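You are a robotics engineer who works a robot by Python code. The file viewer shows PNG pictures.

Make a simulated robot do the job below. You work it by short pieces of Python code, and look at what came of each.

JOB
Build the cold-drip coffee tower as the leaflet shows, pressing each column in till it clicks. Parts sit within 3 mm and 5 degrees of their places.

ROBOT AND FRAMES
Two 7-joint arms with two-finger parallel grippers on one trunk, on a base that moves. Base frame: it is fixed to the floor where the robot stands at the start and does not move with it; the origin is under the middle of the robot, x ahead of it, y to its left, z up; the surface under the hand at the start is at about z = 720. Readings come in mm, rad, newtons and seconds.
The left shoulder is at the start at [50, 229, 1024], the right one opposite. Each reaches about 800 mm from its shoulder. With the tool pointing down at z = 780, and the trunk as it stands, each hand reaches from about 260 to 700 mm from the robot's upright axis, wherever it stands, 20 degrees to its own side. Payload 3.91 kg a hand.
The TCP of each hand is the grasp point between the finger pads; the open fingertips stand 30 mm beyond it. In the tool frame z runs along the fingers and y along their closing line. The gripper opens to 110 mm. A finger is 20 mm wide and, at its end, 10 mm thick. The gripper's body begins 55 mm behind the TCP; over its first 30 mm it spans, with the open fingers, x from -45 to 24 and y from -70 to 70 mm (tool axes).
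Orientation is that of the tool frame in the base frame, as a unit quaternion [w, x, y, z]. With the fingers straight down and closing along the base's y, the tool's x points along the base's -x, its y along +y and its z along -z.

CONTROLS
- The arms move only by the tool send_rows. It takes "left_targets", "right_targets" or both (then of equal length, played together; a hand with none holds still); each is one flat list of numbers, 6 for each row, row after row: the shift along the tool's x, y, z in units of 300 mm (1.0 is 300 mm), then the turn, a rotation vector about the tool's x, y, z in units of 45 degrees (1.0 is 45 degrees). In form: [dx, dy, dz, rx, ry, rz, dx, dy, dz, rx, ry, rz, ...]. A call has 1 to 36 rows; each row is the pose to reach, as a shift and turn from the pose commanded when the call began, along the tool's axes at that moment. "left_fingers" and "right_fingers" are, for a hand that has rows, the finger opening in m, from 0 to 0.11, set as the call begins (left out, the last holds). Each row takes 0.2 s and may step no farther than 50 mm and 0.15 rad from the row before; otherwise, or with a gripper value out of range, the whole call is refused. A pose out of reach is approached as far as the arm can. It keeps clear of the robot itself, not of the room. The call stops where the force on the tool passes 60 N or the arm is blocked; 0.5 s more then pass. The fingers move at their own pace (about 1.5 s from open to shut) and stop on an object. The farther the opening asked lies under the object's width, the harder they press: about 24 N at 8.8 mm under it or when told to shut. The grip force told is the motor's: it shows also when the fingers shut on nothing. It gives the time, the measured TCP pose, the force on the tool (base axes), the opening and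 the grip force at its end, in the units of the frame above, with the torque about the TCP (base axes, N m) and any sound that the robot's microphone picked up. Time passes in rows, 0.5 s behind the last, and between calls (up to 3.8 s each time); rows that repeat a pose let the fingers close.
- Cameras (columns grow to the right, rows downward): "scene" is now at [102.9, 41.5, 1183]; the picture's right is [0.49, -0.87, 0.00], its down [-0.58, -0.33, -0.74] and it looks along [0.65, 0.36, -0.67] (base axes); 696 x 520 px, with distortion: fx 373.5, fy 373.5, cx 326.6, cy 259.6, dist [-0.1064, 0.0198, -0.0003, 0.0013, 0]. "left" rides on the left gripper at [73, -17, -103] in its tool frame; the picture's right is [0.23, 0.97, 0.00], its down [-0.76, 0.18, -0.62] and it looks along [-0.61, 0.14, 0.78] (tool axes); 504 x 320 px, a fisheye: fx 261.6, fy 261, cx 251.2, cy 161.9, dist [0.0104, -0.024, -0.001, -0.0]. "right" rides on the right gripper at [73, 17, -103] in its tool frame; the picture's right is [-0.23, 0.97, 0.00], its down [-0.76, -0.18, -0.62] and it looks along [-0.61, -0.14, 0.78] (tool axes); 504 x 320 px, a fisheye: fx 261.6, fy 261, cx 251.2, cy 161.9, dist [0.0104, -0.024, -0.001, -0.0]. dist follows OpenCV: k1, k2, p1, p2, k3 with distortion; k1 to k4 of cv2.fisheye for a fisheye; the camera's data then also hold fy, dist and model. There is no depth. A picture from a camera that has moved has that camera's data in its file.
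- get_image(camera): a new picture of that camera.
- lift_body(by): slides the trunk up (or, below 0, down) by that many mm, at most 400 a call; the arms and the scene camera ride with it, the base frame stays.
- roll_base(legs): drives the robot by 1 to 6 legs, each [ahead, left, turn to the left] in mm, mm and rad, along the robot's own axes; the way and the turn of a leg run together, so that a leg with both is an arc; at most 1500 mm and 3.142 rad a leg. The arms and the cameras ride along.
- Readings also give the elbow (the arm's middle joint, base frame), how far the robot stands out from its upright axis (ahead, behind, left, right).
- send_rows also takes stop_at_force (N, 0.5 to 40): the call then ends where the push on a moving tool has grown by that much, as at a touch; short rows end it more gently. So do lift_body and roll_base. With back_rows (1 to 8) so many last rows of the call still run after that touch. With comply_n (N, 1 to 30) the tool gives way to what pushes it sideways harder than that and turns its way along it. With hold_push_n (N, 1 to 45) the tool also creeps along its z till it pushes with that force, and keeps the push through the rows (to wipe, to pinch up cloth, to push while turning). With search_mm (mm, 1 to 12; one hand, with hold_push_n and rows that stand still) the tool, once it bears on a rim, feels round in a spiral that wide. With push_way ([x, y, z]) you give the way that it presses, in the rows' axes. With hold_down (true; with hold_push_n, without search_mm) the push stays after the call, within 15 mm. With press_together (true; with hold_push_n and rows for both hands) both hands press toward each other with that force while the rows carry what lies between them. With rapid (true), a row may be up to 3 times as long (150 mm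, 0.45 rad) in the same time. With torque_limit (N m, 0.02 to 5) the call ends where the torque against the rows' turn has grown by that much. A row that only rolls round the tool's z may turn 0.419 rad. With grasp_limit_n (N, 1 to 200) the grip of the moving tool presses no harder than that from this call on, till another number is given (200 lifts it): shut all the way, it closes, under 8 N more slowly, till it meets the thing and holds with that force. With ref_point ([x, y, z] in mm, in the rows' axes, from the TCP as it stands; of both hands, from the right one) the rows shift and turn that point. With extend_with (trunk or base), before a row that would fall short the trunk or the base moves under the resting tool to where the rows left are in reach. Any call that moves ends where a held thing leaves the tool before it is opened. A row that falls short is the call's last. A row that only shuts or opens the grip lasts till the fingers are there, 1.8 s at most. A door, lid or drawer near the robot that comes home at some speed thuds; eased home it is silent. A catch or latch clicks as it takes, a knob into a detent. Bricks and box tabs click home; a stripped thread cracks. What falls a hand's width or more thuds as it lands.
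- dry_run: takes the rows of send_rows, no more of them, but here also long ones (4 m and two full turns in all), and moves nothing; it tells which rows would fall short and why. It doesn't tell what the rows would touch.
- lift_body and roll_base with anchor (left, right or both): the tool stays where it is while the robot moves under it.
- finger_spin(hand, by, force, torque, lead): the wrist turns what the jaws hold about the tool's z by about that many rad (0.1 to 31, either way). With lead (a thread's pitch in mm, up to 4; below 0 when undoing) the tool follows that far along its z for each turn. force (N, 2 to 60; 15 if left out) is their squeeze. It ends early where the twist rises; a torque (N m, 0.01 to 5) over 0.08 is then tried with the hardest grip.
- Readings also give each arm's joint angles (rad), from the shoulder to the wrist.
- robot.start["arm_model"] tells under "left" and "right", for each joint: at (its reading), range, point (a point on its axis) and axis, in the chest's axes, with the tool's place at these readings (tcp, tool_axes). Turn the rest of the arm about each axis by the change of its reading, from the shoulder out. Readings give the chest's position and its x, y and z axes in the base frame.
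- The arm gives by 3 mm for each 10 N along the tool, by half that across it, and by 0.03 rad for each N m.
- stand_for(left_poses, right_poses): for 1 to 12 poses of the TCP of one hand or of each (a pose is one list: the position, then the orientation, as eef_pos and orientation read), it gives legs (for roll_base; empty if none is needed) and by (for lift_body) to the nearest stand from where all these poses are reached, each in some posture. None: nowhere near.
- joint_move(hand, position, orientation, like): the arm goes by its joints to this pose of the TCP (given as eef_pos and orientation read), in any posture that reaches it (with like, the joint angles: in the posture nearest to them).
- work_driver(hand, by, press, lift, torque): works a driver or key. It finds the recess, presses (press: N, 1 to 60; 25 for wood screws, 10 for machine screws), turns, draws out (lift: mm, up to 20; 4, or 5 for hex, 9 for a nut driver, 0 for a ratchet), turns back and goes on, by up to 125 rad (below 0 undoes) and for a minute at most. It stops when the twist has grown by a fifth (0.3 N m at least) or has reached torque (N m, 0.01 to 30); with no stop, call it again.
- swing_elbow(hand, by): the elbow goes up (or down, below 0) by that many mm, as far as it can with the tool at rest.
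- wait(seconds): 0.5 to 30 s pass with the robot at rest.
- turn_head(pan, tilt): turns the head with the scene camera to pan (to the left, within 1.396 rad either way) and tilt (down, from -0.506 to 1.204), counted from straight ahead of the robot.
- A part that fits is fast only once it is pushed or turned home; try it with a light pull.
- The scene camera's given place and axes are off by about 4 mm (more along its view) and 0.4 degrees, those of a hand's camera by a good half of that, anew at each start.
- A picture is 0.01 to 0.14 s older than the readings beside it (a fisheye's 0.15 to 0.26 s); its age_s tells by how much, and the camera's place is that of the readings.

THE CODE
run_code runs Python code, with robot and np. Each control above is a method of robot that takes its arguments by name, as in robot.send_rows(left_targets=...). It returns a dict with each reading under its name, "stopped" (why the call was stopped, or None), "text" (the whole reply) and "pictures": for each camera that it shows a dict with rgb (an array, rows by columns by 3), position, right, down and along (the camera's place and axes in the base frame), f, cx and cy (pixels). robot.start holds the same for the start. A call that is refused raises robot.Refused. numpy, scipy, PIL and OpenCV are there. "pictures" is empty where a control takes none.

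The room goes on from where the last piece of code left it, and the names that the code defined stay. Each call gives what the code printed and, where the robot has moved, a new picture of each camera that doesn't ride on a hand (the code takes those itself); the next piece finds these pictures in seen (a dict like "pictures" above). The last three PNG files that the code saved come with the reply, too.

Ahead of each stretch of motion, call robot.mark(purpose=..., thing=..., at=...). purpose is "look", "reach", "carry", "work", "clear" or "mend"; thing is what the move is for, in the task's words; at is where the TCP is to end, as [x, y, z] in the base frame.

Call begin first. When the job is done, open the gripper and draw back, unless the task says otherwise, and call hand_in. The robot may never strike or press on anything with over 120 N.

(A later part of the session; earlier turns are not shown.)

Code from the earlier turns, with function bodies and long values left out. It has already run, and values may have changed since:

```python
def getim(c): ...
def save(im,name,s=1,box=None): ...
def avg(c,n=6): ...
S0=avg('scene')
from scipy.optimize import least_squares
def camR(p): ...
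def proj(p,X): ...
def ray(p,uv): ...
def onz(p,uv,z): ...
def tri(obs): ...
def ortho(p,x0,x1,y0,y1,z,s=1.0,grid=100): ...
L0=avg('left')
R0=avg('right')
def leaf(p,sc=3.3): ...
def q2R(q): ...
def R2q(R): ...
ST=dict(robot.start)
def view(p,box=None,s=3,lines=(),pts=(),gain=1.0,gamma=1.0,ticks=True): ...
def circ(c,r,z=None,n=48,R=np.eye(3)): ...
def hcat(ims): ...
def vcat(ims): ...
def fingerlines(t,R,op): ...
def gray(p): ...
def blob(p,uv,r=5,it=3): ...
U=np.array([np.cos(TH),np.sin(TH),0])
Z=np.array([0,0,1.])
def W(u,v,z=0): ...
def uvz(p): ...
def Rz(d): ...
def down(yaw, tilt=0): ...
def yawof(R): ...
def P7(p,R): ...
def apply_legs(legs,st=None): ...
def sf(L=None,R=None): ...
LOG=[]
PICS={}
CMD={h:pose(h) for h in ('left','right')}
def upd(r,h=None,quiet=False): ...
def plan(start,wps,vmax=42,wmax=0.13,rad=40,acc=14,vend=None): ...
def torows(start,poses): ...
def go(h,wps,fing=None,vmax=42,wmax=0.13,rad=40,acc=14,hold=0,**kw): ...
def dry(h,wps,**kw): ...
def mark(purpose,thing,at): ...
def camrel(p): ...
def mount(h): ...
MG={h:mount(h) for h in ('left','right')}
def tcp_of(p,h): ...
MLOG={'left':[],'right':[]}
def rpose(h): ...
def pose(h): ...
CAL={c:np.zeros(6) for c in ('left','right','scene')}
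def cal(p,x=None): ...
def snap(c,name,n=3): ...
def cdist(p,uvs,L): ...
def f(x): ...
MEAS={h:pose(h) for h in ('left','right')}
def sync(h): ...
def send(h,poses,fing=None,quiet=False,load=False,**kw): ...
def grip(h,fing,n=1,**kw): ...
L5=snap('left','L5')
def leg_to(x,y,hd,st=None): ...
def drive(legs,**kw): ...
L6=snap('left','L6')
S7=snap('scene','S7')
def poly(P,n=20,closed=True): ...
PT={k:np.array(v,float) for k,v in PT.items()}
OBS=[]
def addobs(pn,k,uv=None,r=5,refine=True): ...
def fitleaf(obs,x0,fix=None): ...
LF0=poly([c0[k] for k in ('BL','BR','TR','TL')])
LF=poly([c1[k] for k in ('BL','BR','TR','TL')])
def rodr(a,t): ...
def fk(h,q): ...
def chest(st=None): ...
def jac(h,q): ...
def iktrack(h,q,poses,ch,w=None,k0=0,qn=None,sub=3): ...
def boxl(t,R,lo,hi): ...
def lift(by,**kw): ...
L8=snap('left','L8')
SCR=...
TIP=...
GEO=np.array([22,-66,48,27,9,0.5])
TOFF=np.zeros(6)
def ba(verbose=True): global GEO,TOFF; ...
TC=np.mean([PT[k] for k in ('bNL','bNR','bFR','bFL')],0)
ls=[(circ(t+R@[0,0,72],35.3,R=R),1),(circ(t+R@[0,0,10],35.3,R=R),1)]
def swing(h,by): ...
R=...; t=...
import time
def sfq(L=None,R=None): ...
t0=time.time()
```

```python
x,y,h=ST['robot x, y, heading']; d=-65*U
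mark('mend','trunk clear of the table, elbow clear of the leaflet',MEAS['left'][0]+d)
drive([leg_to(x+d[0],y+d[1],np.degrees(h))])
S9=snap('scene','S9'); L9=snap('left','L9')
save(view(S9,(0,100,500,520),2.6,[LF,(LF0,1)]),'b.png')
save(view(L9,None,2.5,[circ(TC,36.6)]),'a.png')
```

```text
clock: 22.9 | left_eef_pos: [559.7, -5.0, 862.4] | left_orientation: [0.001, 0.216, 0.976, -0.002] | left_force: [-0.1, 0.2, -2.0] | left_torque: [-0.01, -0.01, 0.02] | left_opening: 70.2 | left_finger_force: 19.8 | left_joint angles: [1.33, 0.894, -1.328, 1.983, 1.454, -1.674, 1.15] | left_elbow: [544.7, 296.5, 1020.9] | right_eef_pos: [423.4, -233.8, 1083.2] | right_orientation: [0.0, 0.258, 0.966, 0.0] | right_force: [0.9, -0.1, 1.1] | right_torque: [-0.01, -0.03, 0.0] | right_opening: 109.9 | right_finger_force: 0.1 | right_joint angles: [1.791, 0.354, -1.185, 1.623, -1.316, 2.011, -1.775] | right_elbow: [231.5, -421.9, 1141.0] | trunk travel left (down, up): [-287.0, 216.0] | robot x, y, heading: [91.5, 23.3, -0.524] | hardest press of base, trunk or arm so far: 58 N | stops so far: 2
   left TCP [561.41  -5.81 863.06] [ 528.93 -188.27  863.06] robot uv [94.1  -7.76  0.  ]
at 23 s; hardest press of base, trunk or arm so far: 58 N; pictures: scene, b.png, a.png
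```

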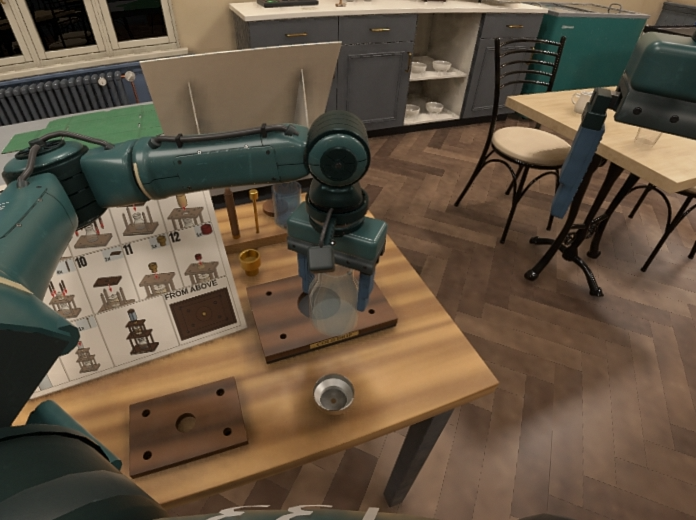

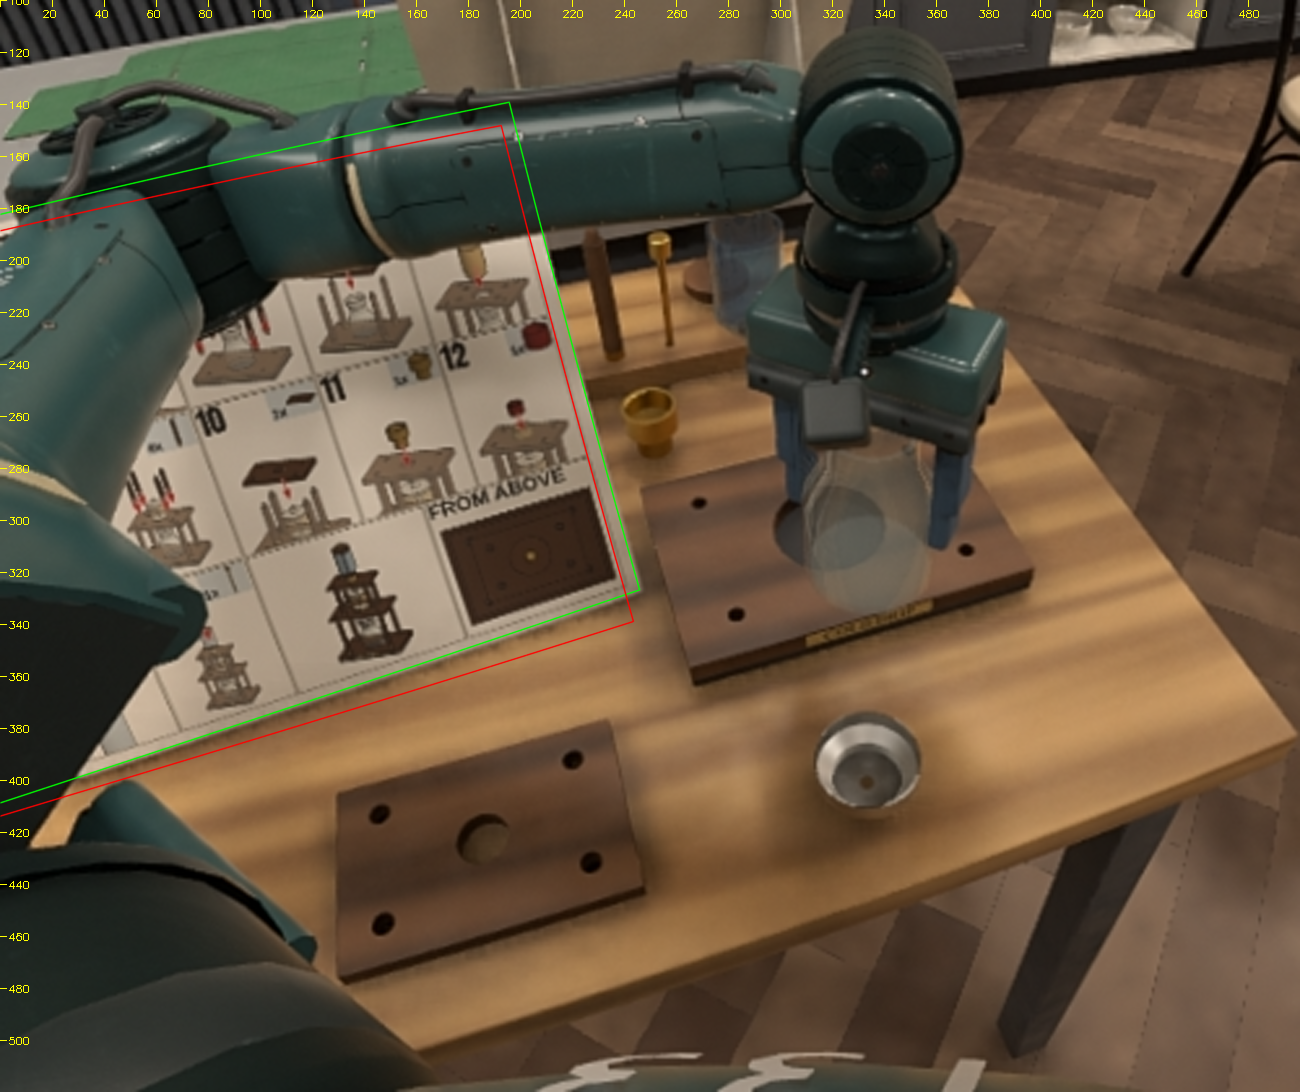

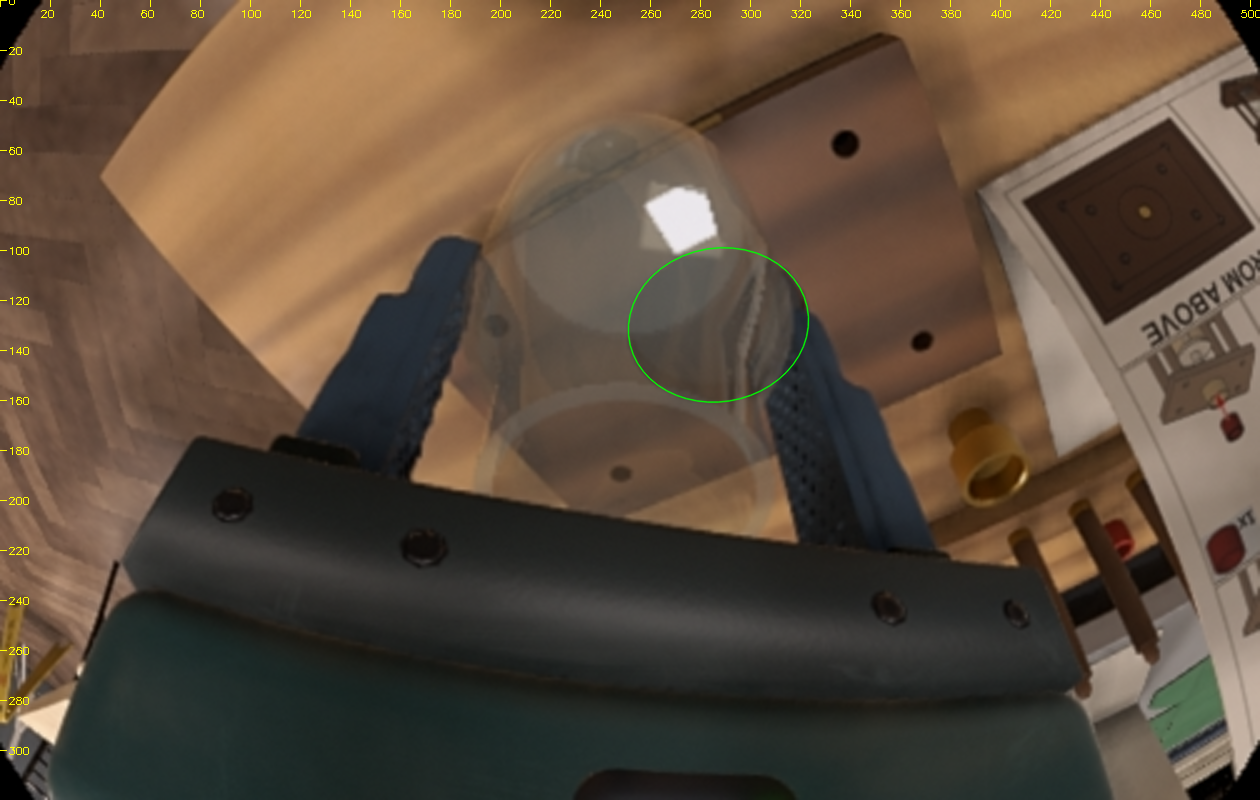

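```python
for k in ('bNL','bFL','bFR'): addobs('L9',k,r=7.5 if k=='bNL' else 6)
for k in ('bNR','bNL','bFL','t1','t2','t3','t4'): addobs('S9',k,r=5 if k[0]=='b' else 6.5)
ba(False)
TC=np.mean([PT[k] for k in ('bNL','bNR','bFR','bFL')],0); print(TC,uvz(TC))
mark('carry','carafe',[629,17.5,806])
r=lift(110,anchor='left')
if not r['stopped']:
    Rc=down(-25); tgt=np.r_[TC[:2],821]-Rc@[1.0,0.1,0]
    go('left',[tgt+Z*25,(tgt,Rc)],vmax=30,rad=20)
    print(tgt,uvz(ST['left_elbow']))
    L10=snap('left','L10'); t,R=L10['tcp']
    save(view(L10,(130,0,390,190),5,[circ(TC,36.6),(circ(t+R@[1,0.1,72],35.3,R=R),1)]),'a.png')
```

```text
left [ 1.59 -1.    0.07  4.9   4.41 -5.22] +- [0.38 0.44 0.85 1.07 0.82 0.63]
right [ 0.3  -0.04  1.41 -2.94  2.35 -1.42] +- [0.46 0.5  0.85 1.32 1.39 1.08]
scene [-0.39  3.1  10.3  -0.63  1.09 -4.06] +- [0.78 1.14 0.7  1.87 1.22 0.89]
geo [ 23.62 -64.77  44.9   24.65   8.91   0.64] toff [ 0.04  0.27 -0.07 -0.24 -0.05 -0.09]
rms 0.1449509865661817 [('L5', 't4', array([0.02, 0.64]))]
[629.1   17.89 743.15] [ 600.65 -187.9   743.15]
clock: 24.9 | left_eef_pos: [560.5, -6.3, 861.5] | left_orientation: [0.001, 0.216, 0.976, -0.002] | left_force: [-0.3, -0.3, -1.5] | left_torque: [-0.04, -0.03, 0.01] | left_opening: 70.2 | left_finger_force: 19.7 | left_joint angles: [1.145, 0.867, -1.449, 1.897, 1.244, -1.459, 1.115] | left_elbow: [536.9, 292.0, 1087.6] | trunk travel left (down, up): [-397.0, 106.0] | robot x, y, heading: [91.2, 23.2, -0.524] | hardest press of base, trunk or arm so far: 58 N | stops so far: 2
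   left TCP [561.07  -5.12 861.47] elbow [ 602.71  101.29 1087.6 ]
clock: 26.6 | left_eef_pos: [629.2, 15.7, 821.2] | left_orientation: [0.001, 0.216, 0.976, -0.002] | left_force: [-0.3, 0.3, -1.6] | left_torque: [0.03, 0.01, 0.0] | left_opening: 70.2 | left_finger_force: 19.4 | left_joint angles: [1.098, 0.867, -1.44, 1.634, 1.251, -1.354, 0.866] | left_elbow: [529.5, 292.5, 1079.2] | left joints allow a turn about the tool's z of: [3.84, -2.094] | trunk travel left (down, up): [-397.0, 106.0] | robot x, y, heading: [91.2, 23.2, -0.524] | hardest press of base, trunk or arm so far: 58 N | stops so far: 2
   TCP [627.82  16.58 821.41] uvz [ 599.02 -188.72  821.41] lean [-0.08 -0.43] yaw -25.0 meas-cmd [-2.14 -0.8   0.41] [-0.43  0.08  0.04]
[629.97  17.38 821.  ] [ 595.88  104.18 1079.2 ]
at 27 s; hardest press of base, trunk or arm so far: 58 N; pictures: scene, a.png
```

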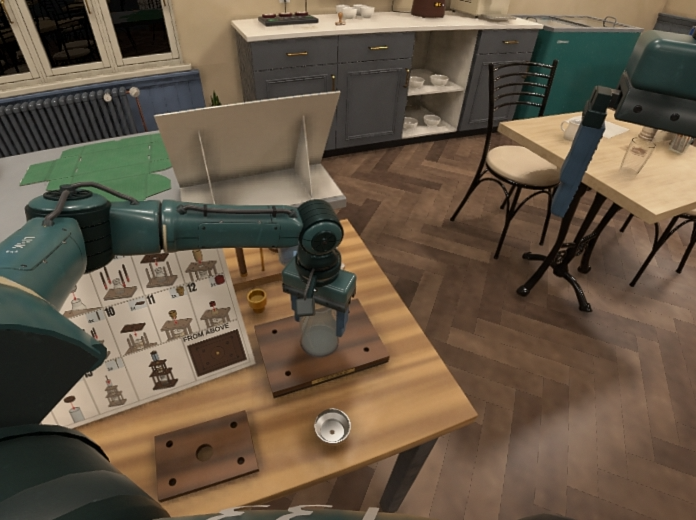

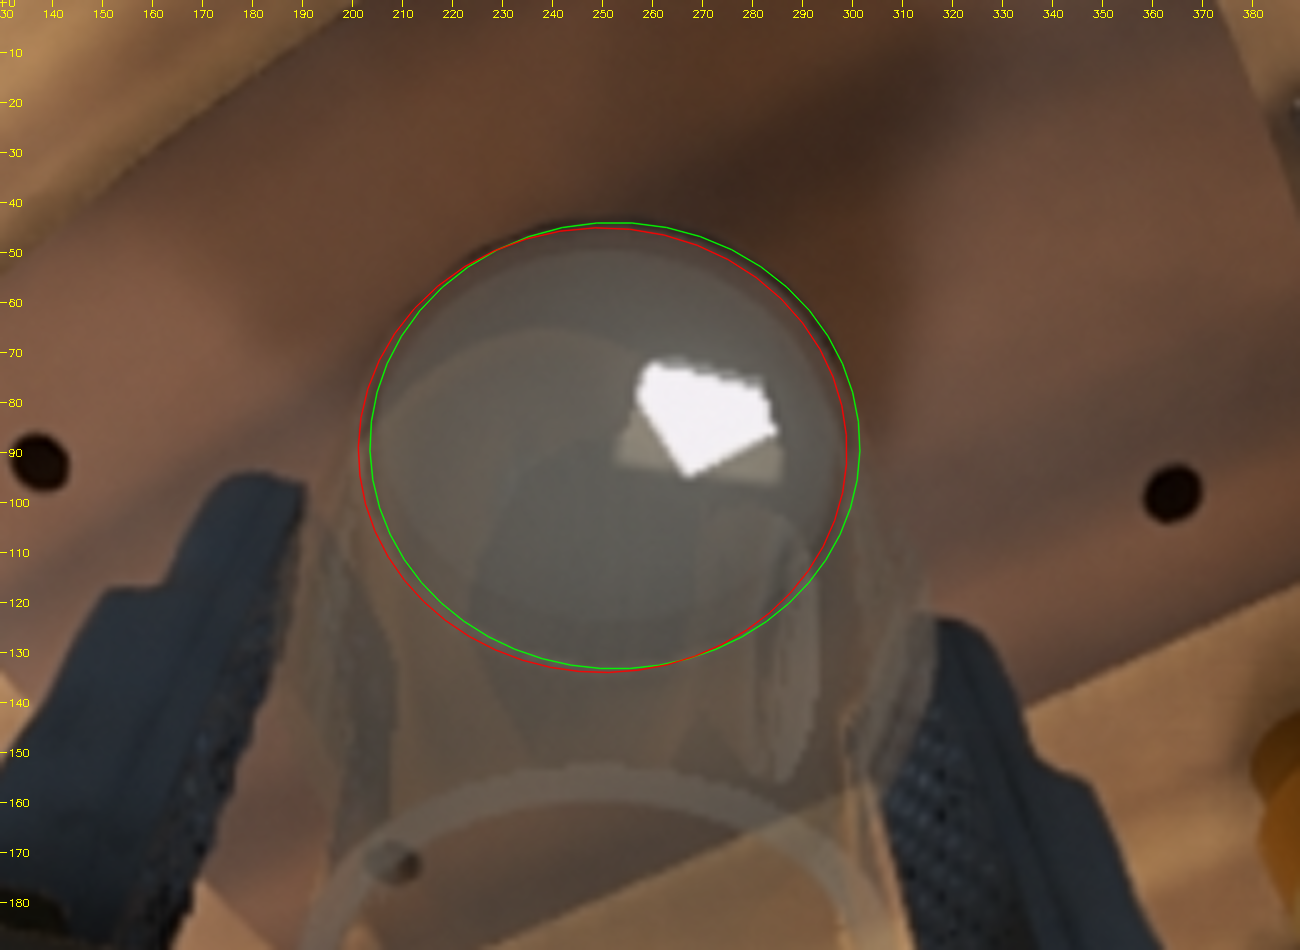

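```python
def tip(h,off): t,R=MEAS[h]; return t+R@np.array(off,float)
def lower(h,dxy,depth,step=2.0,force=3,first=1.5,dR=None,**kw):
    p,R=CMD[h]; R=R if dR is None else dR@R
    p=p+np.r_[dxy[:2],0]; n=int(np.ceil((depth-first)/step))
    ps=[(p-Z*z,R) for z in np.linspace(first,depth,n+1)]
    return send(h,ps,stop_at_force=force,**kw)
d=TC-tip('left',[1,0.1,72]); print(d)
lower('left',d,24,force=3)
print('bottom',tip('left',[1,0.1,72.6]))
L11=snap('left','L11'); S11=snap('scene','S11'); t,R=L11['tcp']
save(hcat([view(L11,(150,0,350,190),4,[circ(TC,36.6)]),view(S11,(280,280,360,380),7)]),'a.png')
```

```text
[ 2.24  1.34 -6.27]
clock: 28.1 | left_eef_pos: [632.3, 18.5, 817.6] | left_orientation: [0.001, 0.216, 0.976, -0.002] | left_force: [0.4, -0.6, -2.1] | left_torque: [-0.01, 0.0, -0.01] | left_opening: 70.2 | left_finger_force: 20.1 | left_joint angles: [1.091, 0.864, -1.438, 1.614, 1.248, -1.346, 0.852] | left_elbow: [531.4, 295.8, 1079.2] | left joints allow a turn about the tool's z of: [3.84, -2.269] | trunk travel left (down, up): [-396.0, 107.0] | robot x, y, heading: [91.2, 23.2, -0.524] | hardest press of base, trunk or arm so far: 58 N | stops so far: 2 | stopped in row 5 (left hand): the force on the tool changed by as much as was asked; the commanded pose now lies on the row's line, as far along as the tool got
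   TCP [632.46  19.58 816.59] uvz [ 604.38 -187.4   816.59] lean [ 0.01 -0.33] yaw -25.0 meas-cmd [ 1.33  1.26 19.39] [-0.12 -0.05 -0.04]
bottom [631.61  19.67 743.99]
at 28 s; hardest press of base, trunk or arm so far: 58 N; pictures: scene, a.png
```

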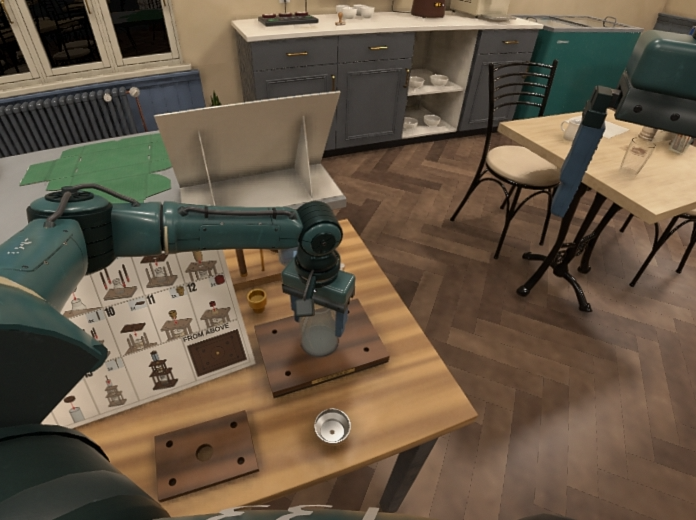

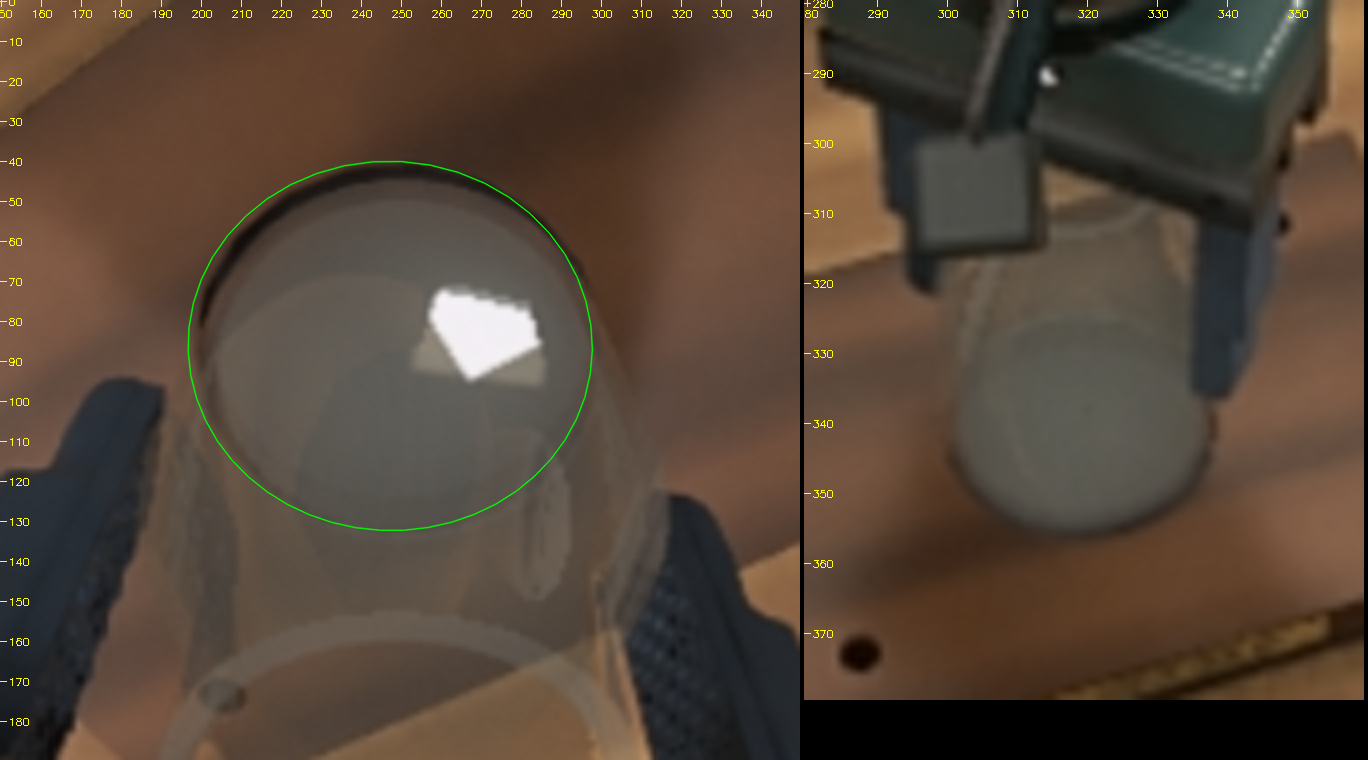

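```python
def shift(h,d,n=1,**kw):
    p,R=CMD[h]; m0=MEAS[h][0].copy(); d=np.asarray(d,float)
    r=send(h,[(p+d*(i+1)/n,R) for i in range(n)],**kw); print('   asked',d,'got',MEAS[h][0]-m0); return r
d=TC-tip('left',[1,0.1,72]); print(d)
shift('left',[d[0],d[1],0])
print('bottom',tip('left',[1,0.1,72.6])-TC)
```

```text
[-2.5  -1.78 -1.45]
clock: 28.7 | left_eef_pos: [629.2, 17.8, 817.9] | left_orientation: [0.001, 0.216, 0.976, -0.002] | left_force: [0.1, -0.7, -1.9] | left_torque: [0.01, -0.07, 0.03] | left_opening: 70.2 | left_finger_force: 19.2 | left_joint angles: [1.089, 0.862, -1.438, 1.621, 1.244, -1.347, 0.86] | left_elbow: [530.6, 294.1, 1077.4] | left joints allow a turn about the tool's z of: [3.84, -2.269] | trunk travel left (down, up): [-396.0, 107.0] | robot x, y, heading: [91.2, 23.2, -0.524] | hardest press of base, trunk or arm so far: 58 N | stops so far: 2
   TCP [630.69  16.93 816.31] uvz [ 601.84 -189.33  816.31] lean [ 0.02 -0.31] yaw -25.0 meas-cmd [ 0.73 -0.87 -0.29] [ 0.02 -0.01  0.01]
   asked [-2.5  -1.78  0.  ] got [-1.77 -2.65 -0.29]
bottom [ 0.75 -0.84  0.56]
at 29 s; hardest press of base, trunk or arm so far: 58 N; pictures: scene
```

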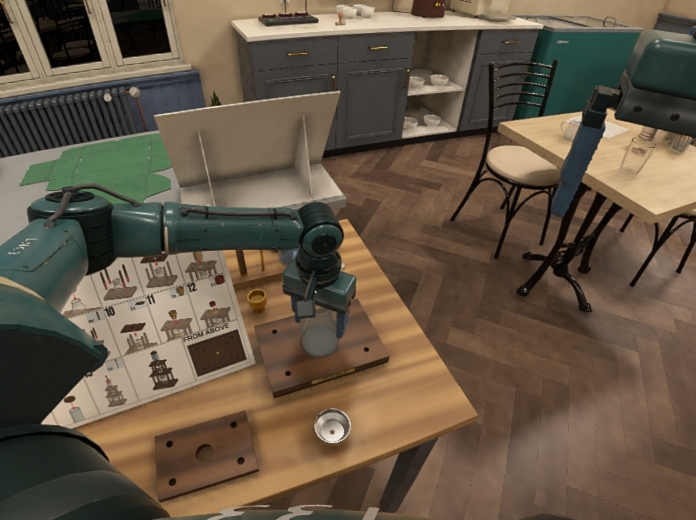

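```python
L12=snap('left','L12')
def vis_shift(p,ks,r=9):
    ds=[]
    for k in ks:
        uv=blob(p,proj(p,PT[k]),r); ds.append((PT[k]-onz(p,uv,PT[k][2]))[:2])
    return np.array(ds)
for nm in ('L7','L8','L10','L11','L12'):
    p=PICS[nm]; ds=vis_shift(p,('bNR','bFL'),8.5); print(nm,p['tcp'][0],ds.ravel(),'-> true',p['tcp'][0][:2]+ds.mean(0),'reading',p['st']['left_eef_pos'])
print([getim('left')['position'] for i in range(3)])
```

```text
L7 [622.46  16.01 875.45] [-0.3   0.23 -0.39 -0.15] -> true [622.12  16.05] reading [621.2, 15.6, 875.2]
L8 [622.65  16.06 875.24] [ 0.18 -0.03  0.17 -0.16] -> true [622.83  15.96] reading [621.3, 15.6, 875.0]
L10 [627.82  16.58 821.41] [0.78 1.08 1.39 0.71] -> true [628.91  17.48] reading [629.2, 15.7, 821.2]
L11 [632.46  19.58 816.59] [-0.79 -1.11 -0.59 -1.47] -> true [631.77  18.28] reading [632.3, 18.5, 817.6]
L12 [630.69  16.93 816.31] [-0.64  0.07 -0.57 -0.31] -> true [630.08  16.81] reading [629.2, 17.8, 817.9]
[array([557.2,  32. , 919.5]), array([557.2,  32. , 919.5]), array([557.2,  32. , 919.5])]
at 29 s; hardest press of base, trunk or arm so far: 58 N; pictures: none, as the robot has not moved
```

```python
ds=vis_shift(L12,('bNR','bFL'),8.5).mean(0)
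d=(TC-tip('left',[1,0.1,72]))[:2]-ds; print(d)
lower('left',d,16,first=0.0,force=3)
L13=snap('left','L13'); S13=snap('scene','S13'); t,R=L13['tcp']
print('bottom',tip('left',[1,0.1,72.6])-TC,vis_shift(L13,('bNR','bFL'),9).mean(0))
save(hcat([view(L13,(150,0,350,190),4,[circ(TC,36.6)]),view(S13,(280,280,360,380),7)]),'a.png')
```

```text
[-0.15  0.96]
clock: 30.2 | left_eef_pos: [629.5, 17.4, 813.5] | left_orientation: [0.001, 0.216, 0.976, -0.002] | left_force: [0.2, 0.5, -2.7] | left_torque: [0.01, -0.02, 0.01] | left_opening: 70.2 | left_finger_force: 19.5 | left_joint angles: [1.084, 0.859, -1.438, 1.613, 1.241, -1.34, 0.857] | left_elbow: [531.2, 290.9, 1076.8] | left joints allow a turn about the tool's z of: [3.84, -2.269] | trunk travel left (down, up): [-396.0, 107.0] | robot x, y, heading: [91.2, 23.2, -0.524] | hardest press of base, trunk or arm so far: 58 N | stops so far: 2 | stopped in row 5 (left hand): the force on the tool changed by as much as was asked; the commanded pose now lies on the row's line, as far along as the tool got
   TCP [630.23  16.71 813.67] uvz [ 601.33 -189.39  813.67] lean [-0.02 -0.34] yaw -25.0 meas-cmd [ 0.05 -1.61 13.22] [-0.02  0.03  0.04]
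bottom [ 0.24 -1.11 -2.08] [-0.05  0.28]
at 30 s; hardest press of base, trunk or arm so far: 58 N; pictures: scene, a.png
```

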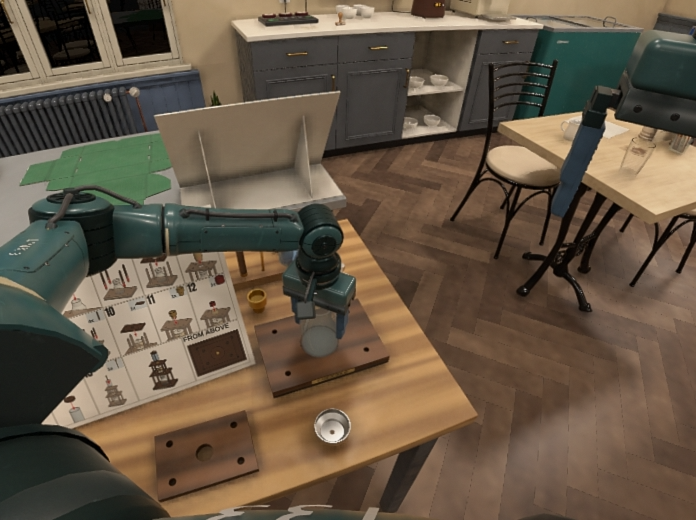

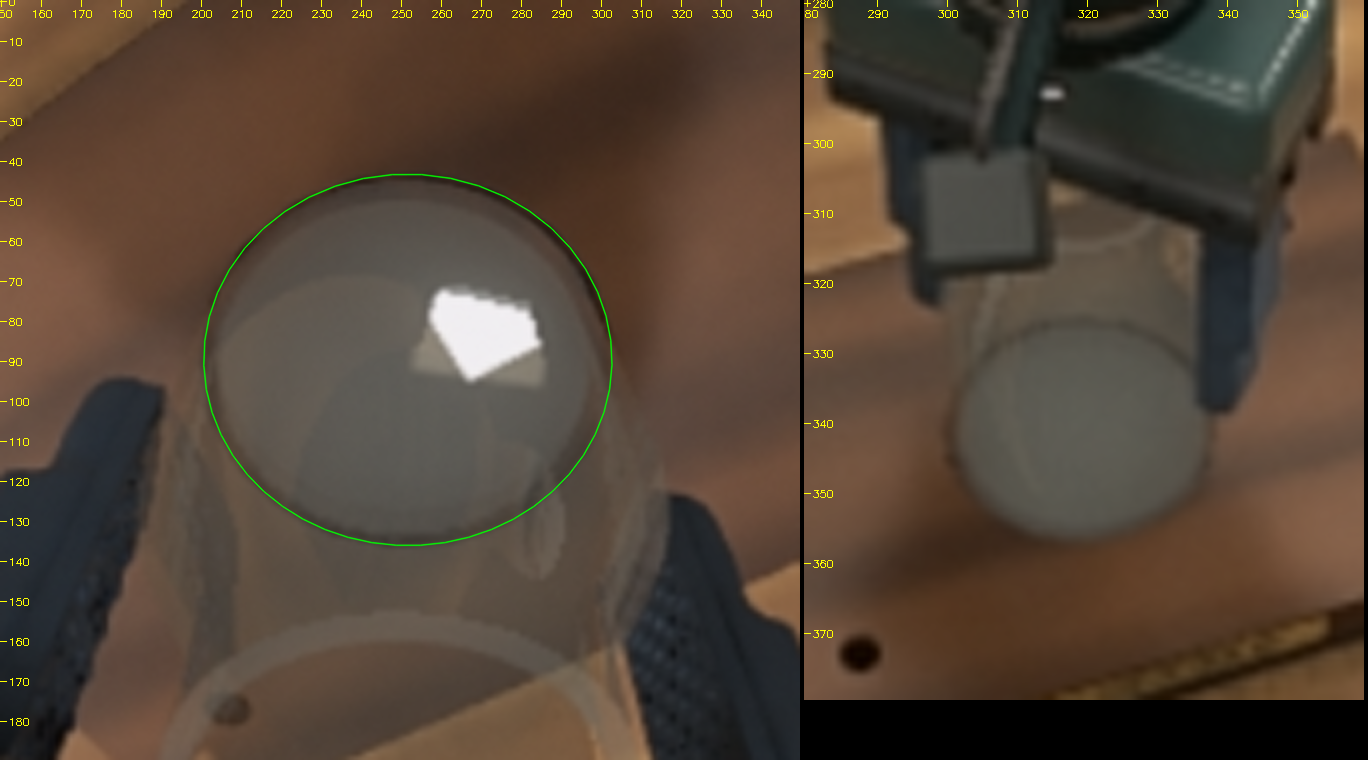

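```python
X=onz(S0,(489,260.7),743.2); 
zz=np.arange(725,744,0.5); print('recess floor',zz[np.argmin([abs(cdist(S0,[(489,265.6)],circ(TC,36.3,z,96))[0]) for z in zz])])
z0=MEAS['left'][0][2]
send('left',[CMD['left']]*3,hold_push_n=8,search_mm=3)
L13=snap('left','L13'); S13=snap('scene','S13'); t,R=L13['tcp']
print('bottom',tip('left',[1,0.1,72.6])-TC,vis_shift(L13,('bNR','bFL'),9).mean(0))
save(hcat([view(L13,(150,0,350,190),4,[circ(TC,36.6)]),view(S13,(280,280,360,380),7)]),'a.png')
```

```text
recess floor 730.5
clock: 37.2 | left_eef_pos: [628.1, 18.3, 805.4] | left_orientation: [-0.006, 0.228, 0.974, -0.004] | left_force: [0.4, 0.1, -0.5] | left_mean force: [-1.2, 2.18, 5.22] | left_torque: [0.01, 0.01, 0.01] | left_opening: 69.7 | left_finger_force: 23.0 | left_joint angles: [1.063, 0.848, -1.435, 1.588, 1.244, -1.332, 0.815] | left_elbow: [527.6, 292.1, 1072.1] | left joints allow a turn about the tool's z of: [3.84, -2.269] | the left tool went since the first touch: [-0.9, 0.8, -8.8] | trunk travel left (down, up): [-396.0, 107.0] | robot x, y, heading: [91.1, 23.2, -0.524] | hardest press of base, trunk or arm so far: 58 N | stops so far: 2 | stopped in row 3 (left hand): it sank and bears again, or is held from two sides; the commanded pose is now the measured one
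   TCP [629.3   18.72 805.03] uvz [ 601.11 -187.18  805.03] lean [-0.74 -0.25] yaw -26.5 meas-cmd [-0.93  2.01 -8.64] [ 0.09  0.72 -1.54]
bottom [ -1.6    1.05 -10.7 ] [-0.42 -0.6 ]
at 37 s; hardest press of base, trunk or arm so far: 58 N; pictures: scene, a.png
```

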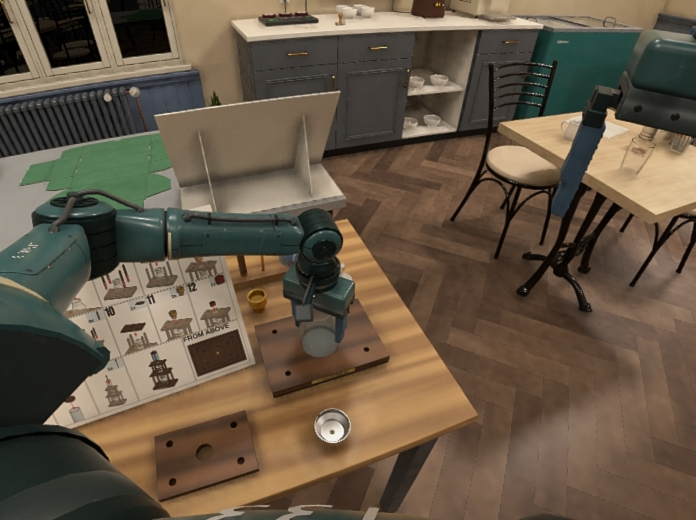

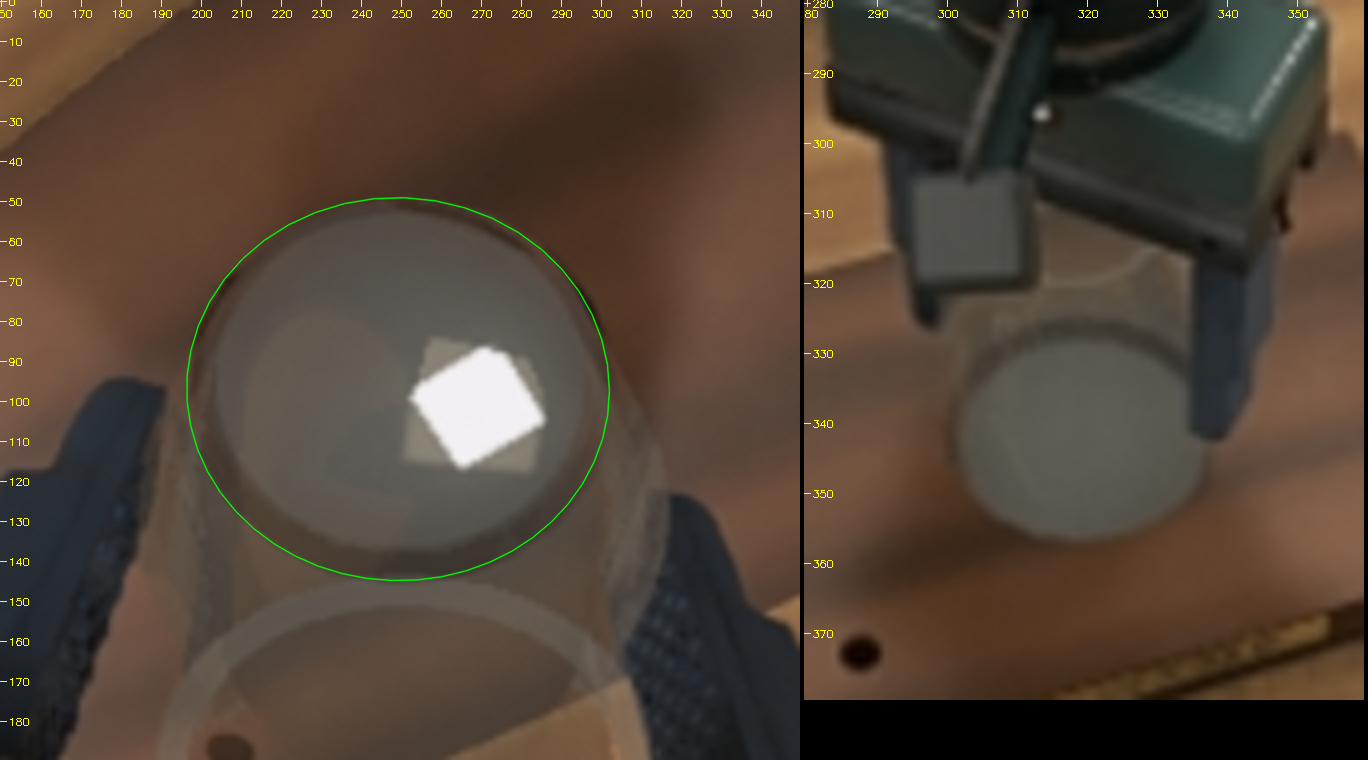

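```python
from scipy.ndimage import map_coordinates, gaussian_filter
def edgefit(p,L,sign=0,w=3,chan=None,sig=0.6):
    """edge points near the projected curve L; sign>0: brighter outward"""
    im=np.asarray(p['rgb'],np.float32); q=proj(p,L); t=np.gradient(q,axis=0); n=np.c_[t[:,1],-t[:,0]]; n/=np.linalg.norm(n,axis=1,keepdims=True)
    if ((q-q.mean(0))*n).sum()<0: n=-n
    s=np.arange(-w,w+0.01,0.1); pts=q[:,None]+s[None,:,None]*n[:,None]
    pr=np.stack([map_coordinates(gaussian_filter(im[...,c],sig),[pts[...,1],pts[...,0]],order=3,mode='nearest') for c in range(3)],-1)
    g=np.gradient(pr,axis=1)*10
    g=np.linalg.norm(g,axis=2) if sign==0 else sign*(g.mean(2) if chan is None else g@np.array(chan))
    i=g.argmax(1); k=np.arange(len(q)); ok=(i>0)&(i<len(s)-1)
    return pts[k,i][ok],g[k,i][ok]
def fitcirc(ps,c,r,free=(0,1),sign=0,w=3,arc=None,it=2,gmin=4,chan=None,pr=True):
    x=np.r_[c,r].astype(float); free=list(free)
    for j in range(it):
        E=[]
        for p in ps:
            L=circ(x[:3],x[3],n=72)[:-1]
            if arc is not None:
                d=p['position'][:2]-x[:2]; a=np.degrees(np.arctan2(L[:,1]-x[1],L[:,0]-x[0])-np.arctan2(d[1],d[0]))
                a=(a-arc[0])%360; o=np.argsort(a); L=L[o][a[o]<=arc[1]-arc[0]]
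            e,g=edgefit(p,L,sign,w if j==0 else min(w,2),chan); E.append(e[g>gmin])
        def f(y):
            xx=x.copy(); xx[free]=y
            return np.concatenate([cdist(p,e,circ(xx[:3],xx[3],n=120)) for p,e in zip(ps,E)])
        s=least_squares(f,x[free],loss='cauchy',f_scale=0.4); x[free]=s.x
    if pr: print('circle',x,'n',len(s.fun),'med res',np.median(np.abs(s.fun)).round(2))
    return x
x=fitcirc([S0,R0,S7,S9,L0],[463.7,-3.5,745],27.5,(0,1,2,3),sign=-1,w=3,chan=(0,0,1))
FUN=x.copy()
ls=[circ(x[:3],x[3]),circ(x[:3],x[3],x[2]-10),circ(x[:3],19,720)]
save(hcat([view(S0,(455,325,515,385),8,ls),view(L6,(25,35,95,105),7,ls)]),'b.png')
mark('clear','carafe',MEAS['left'][0]+Z*80)
grip('left',84)
mark('reach','funnel',np.r_[x[:2],763])
p=CMD['left'][0]
go('left',[(p+Z*95,down(-25)),np.r_[x[:2],880],(np.r_[x[:2],800],down(-25))],rad=[25,50])
L14=snap('left','L14'); S14=snap('scene','S14')
save(hcat([view(L14,(130,0,400,240),3,ls),view(S14,(270,260,360,380),6,[circ(TC,23.7,837)])]),'a.png')
print(uvz(ST['left_elbow']))
```

```text
circle [463.78  -3.64 747.46  28.77] n 319 med res 0.17
clock: 37.7 | left_eef_pos: [628.1, 18.3, 805.4] | left_orientation: [-0.006, 0.228, 0.974, -0.003] | left_force: [0.0, 0.3, 0.6] | left_mean force: [0.26, 0.07, -0.3] | left_torque: [-0.01, 0.02, 0.06] | left_opening: 83.7 | left_finger_force: 0.0 | left_joint angles: [1.063, 0.848, -1.435, 1.588, 1.244, -1.332, 0.815] | left_elbow: [527.6, 292.1, 1072.1] | left joints allow a turn about the tool's z of: [3.84, -2.269] | trunk travel left (down, up): [-396.0, 107.0] | robot x, y, heading: [91.2, 23.2, -0.524] | hardest press of base, trunk or arm so far: 58 N | stops so far: 2
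   TCP [629.29  18.73 805.02] uvz [ 601.1  -187.16  805.02] lean [-0.75 -0.23] yaw -26.5 meas-cmd [-0.01  0.02 -0.01] [ 0.01  0.   -0.  ]
clock: 40.3 | left_eef_pos: [463.0, -3.7, 800.2] | left_orientation: [-0.001, 0.217, 0.976, 0.001] | left_force: [-0.1, 0.0, -0.3] | left_torque: [0.0, 0.0, 0.0] | left_opening: 83.7 | left_finger_force: 0.0 | left_joint angles: [0.962, 0.805, -1.543, 2.066, 1.004, -1.419, 1.388] | left_elbow: [518.9, 286.4, 1046.8] | left joints allow a turn about the tool's z of: [4.712, -2.269] | trunk travel left (down, up): [-396.0, 107.0] | robot x, y, heading: [91.2, 23.2, -0.524] | hardest press of base, trunk or arm so far: 58 N | stops so far: 2
   TCP [464.82  -4.53 798.4 ] uvz [ 438.02 -155.62  798.4 ] lean [-0.2   0.17] yaw -24.9 meas-cmd [ 1.04 -0.89 -1.6 ] [0.17 0.2  0.13]
[ 583.87  101.86 1046.8 ]
at 40 s; hardest press of base, trunk or arm so far: 58 N; pictures: scene, b.png, a.png
```

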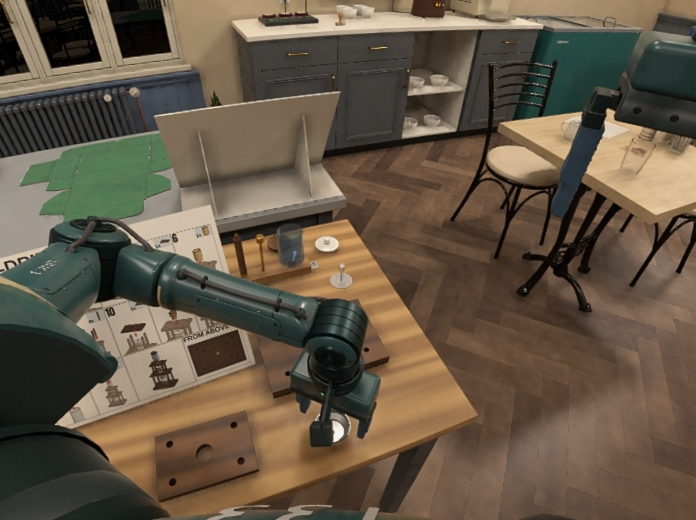

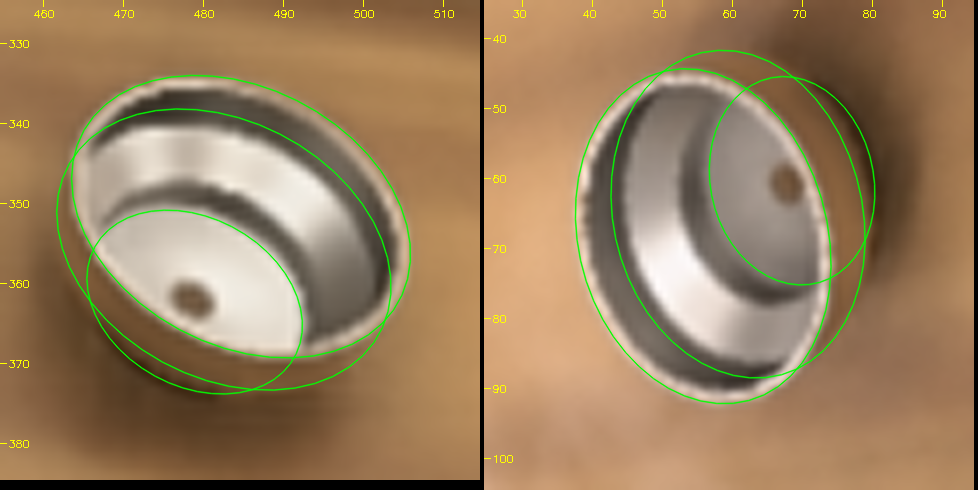

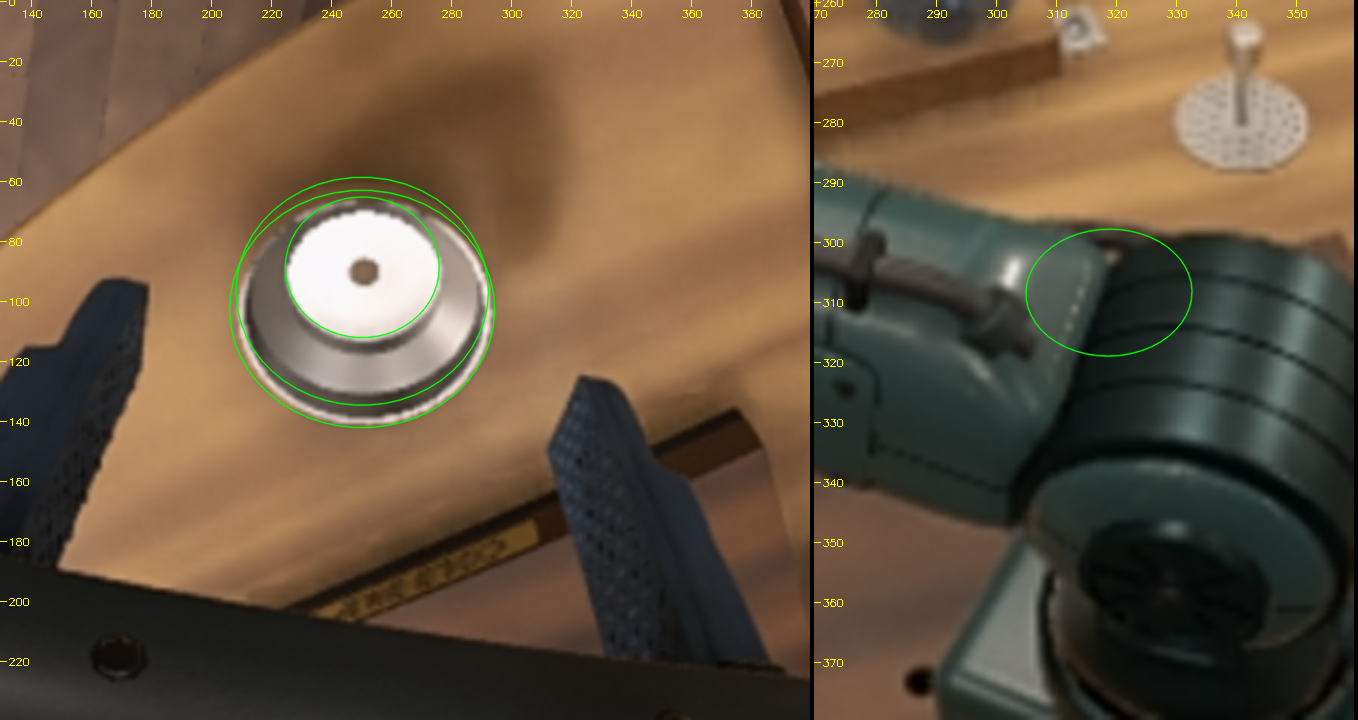

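```python
def pose(h):
    p=getim(h); t,R=rpose(h); MLOG[h].append((R.T@(p['position']-t),R.T@camR(p)))
    t2,R2=tcp_of(p,h); return (t+t2)/2,R2
def brief(r,h):
    skip=('chest','stands out','head pan','trunk travel','robot x','hardest press of base, trunk or arm so far: 58','stops so far',h+'_eef',h+'_orient',h+'_elbow',h+' joints allow','right' if h=='left' else 'left')
    print(' | '.join(l.replace(h+'_','') for l in r['text'].split('\n') if not l.startswith(skip)),'| elbow',uvz(ST[h+'_elbow']).round(),'| chest z',ST['chest position'][2])
def upd(r,h=None,quiet=False):
    for k,v in r.items():
        if k!='pictures': ST[k]=v
    LOG.append({k:v for k,v in r.items() if k!='pictures'})
    if not quiet: brief(r,h or 'left')
    return r
x=fitcirc([L14],FUN[:3],27.7,(0,1,3),sign=-1,w=3,chan=(0,0,1)); print(onz(L14,blob(L14,(250.7,90),8),721))
d=x[:2]-L14['tcp'][0][:2]; print(d)
p=CMD['left'][0]
go('left',[(np.r_[p[:2]+d,760],down(-25))],fing=72,vmax=25)
grip('left',48)
L15=snap('left','L15'); zg=MEAS['left'][0][2]
mark('carry','funnel',np.r_[TC[:2],868])
p=CMD['left'][0]
go('left',[np.r_[p[:2],915],np.r_[TC[:2],915],(np.r_[TC[:2],897],down(-25))],rad=[70,15])
L16=snap('left','L16'); S16=snap('scene','S16'); t,R=L16['tcp']
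ls=[circ(TC,23.7,837),(circ(t+R@[0,0,zg-747.4],27.7,R=R),1),(circ(t+R@[0,0,zg-720],20,R=R),1),circ(TC,36.3)]
save(hcat([view(L16,(150,10,350,210),4,ls),view(S16,(280,260,360,370),7,ls)]),'a.png')
```

```text
circle [464.38  -3.19 747.46  27.5 ] n 70 med res 0.12
[464.14  -3.15 721.  ]
[-0.44  1.34]
clock: 41.4 | force: [0.5, 0.4, -0.6] | torque: [-0.01, 0.02, -0.01] | opening: 71.9 | finger_force: 0.0 | joint angles: [0.897, 0.777, -1.573, 1.976, 0.934, -1.342, 1.361] | elbow [ 576.  102. 1032.] | chest z 1177.2
   TCP [463.49  -3.3  760.1 ] uvz [ 437.16 -154.02  760.1 ] lean [-0.19  0.19] yaw -25.1 meas-cmd [-0.37 -0.56  0.1 ] [ 0.19  0.19 -0.11]
clock: 42.4 | force: [0.9, -0.3, -0.1] | mean force: [0.03, 0.09, 0.16] | torque: [0.01, 0.01, 0.06] | opening: 55.0 | finger_force: 19.0 | joint angles: [0.895, 0.777, -1.573, 1.976, 0.932, -1.342, 1.361] | elbow [ 576.  102. 1032.] | chest z 1177.2
   TCP [463.38  -3.32 760.05] uvz [ 437.06 -154.    760.05] lean [-0.2   0.18] yaw -25.1 meas-cmd [-0.35 -0.39  0.02] [ 0.11  0.13 -0.08]
clock: 45.1 | force: [-0.5, -0.8, -0.4] | torque: [-0.02, 0.02, 0.05] | opening: 55.0 | finger_force: 19.3 | joint angles: [1.182, 0.911, -1.337, 1.735, 1.326, -1.532, 0.887] | elbow [ 606.  112. 1103.] | chest z 1176.4
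   TCP [628.14  17.86 896.12] uvz [ 599.73 -187.62  896.12] lean [-0.04  0.  ] yaw -25.0 meas-cmd [-0.96 -0.04 -0.88] [0.   0.04 0.  ]
at 45 s; hardest press of base, trunk or arm so far: 58 N; pictures: scene, a.png
```

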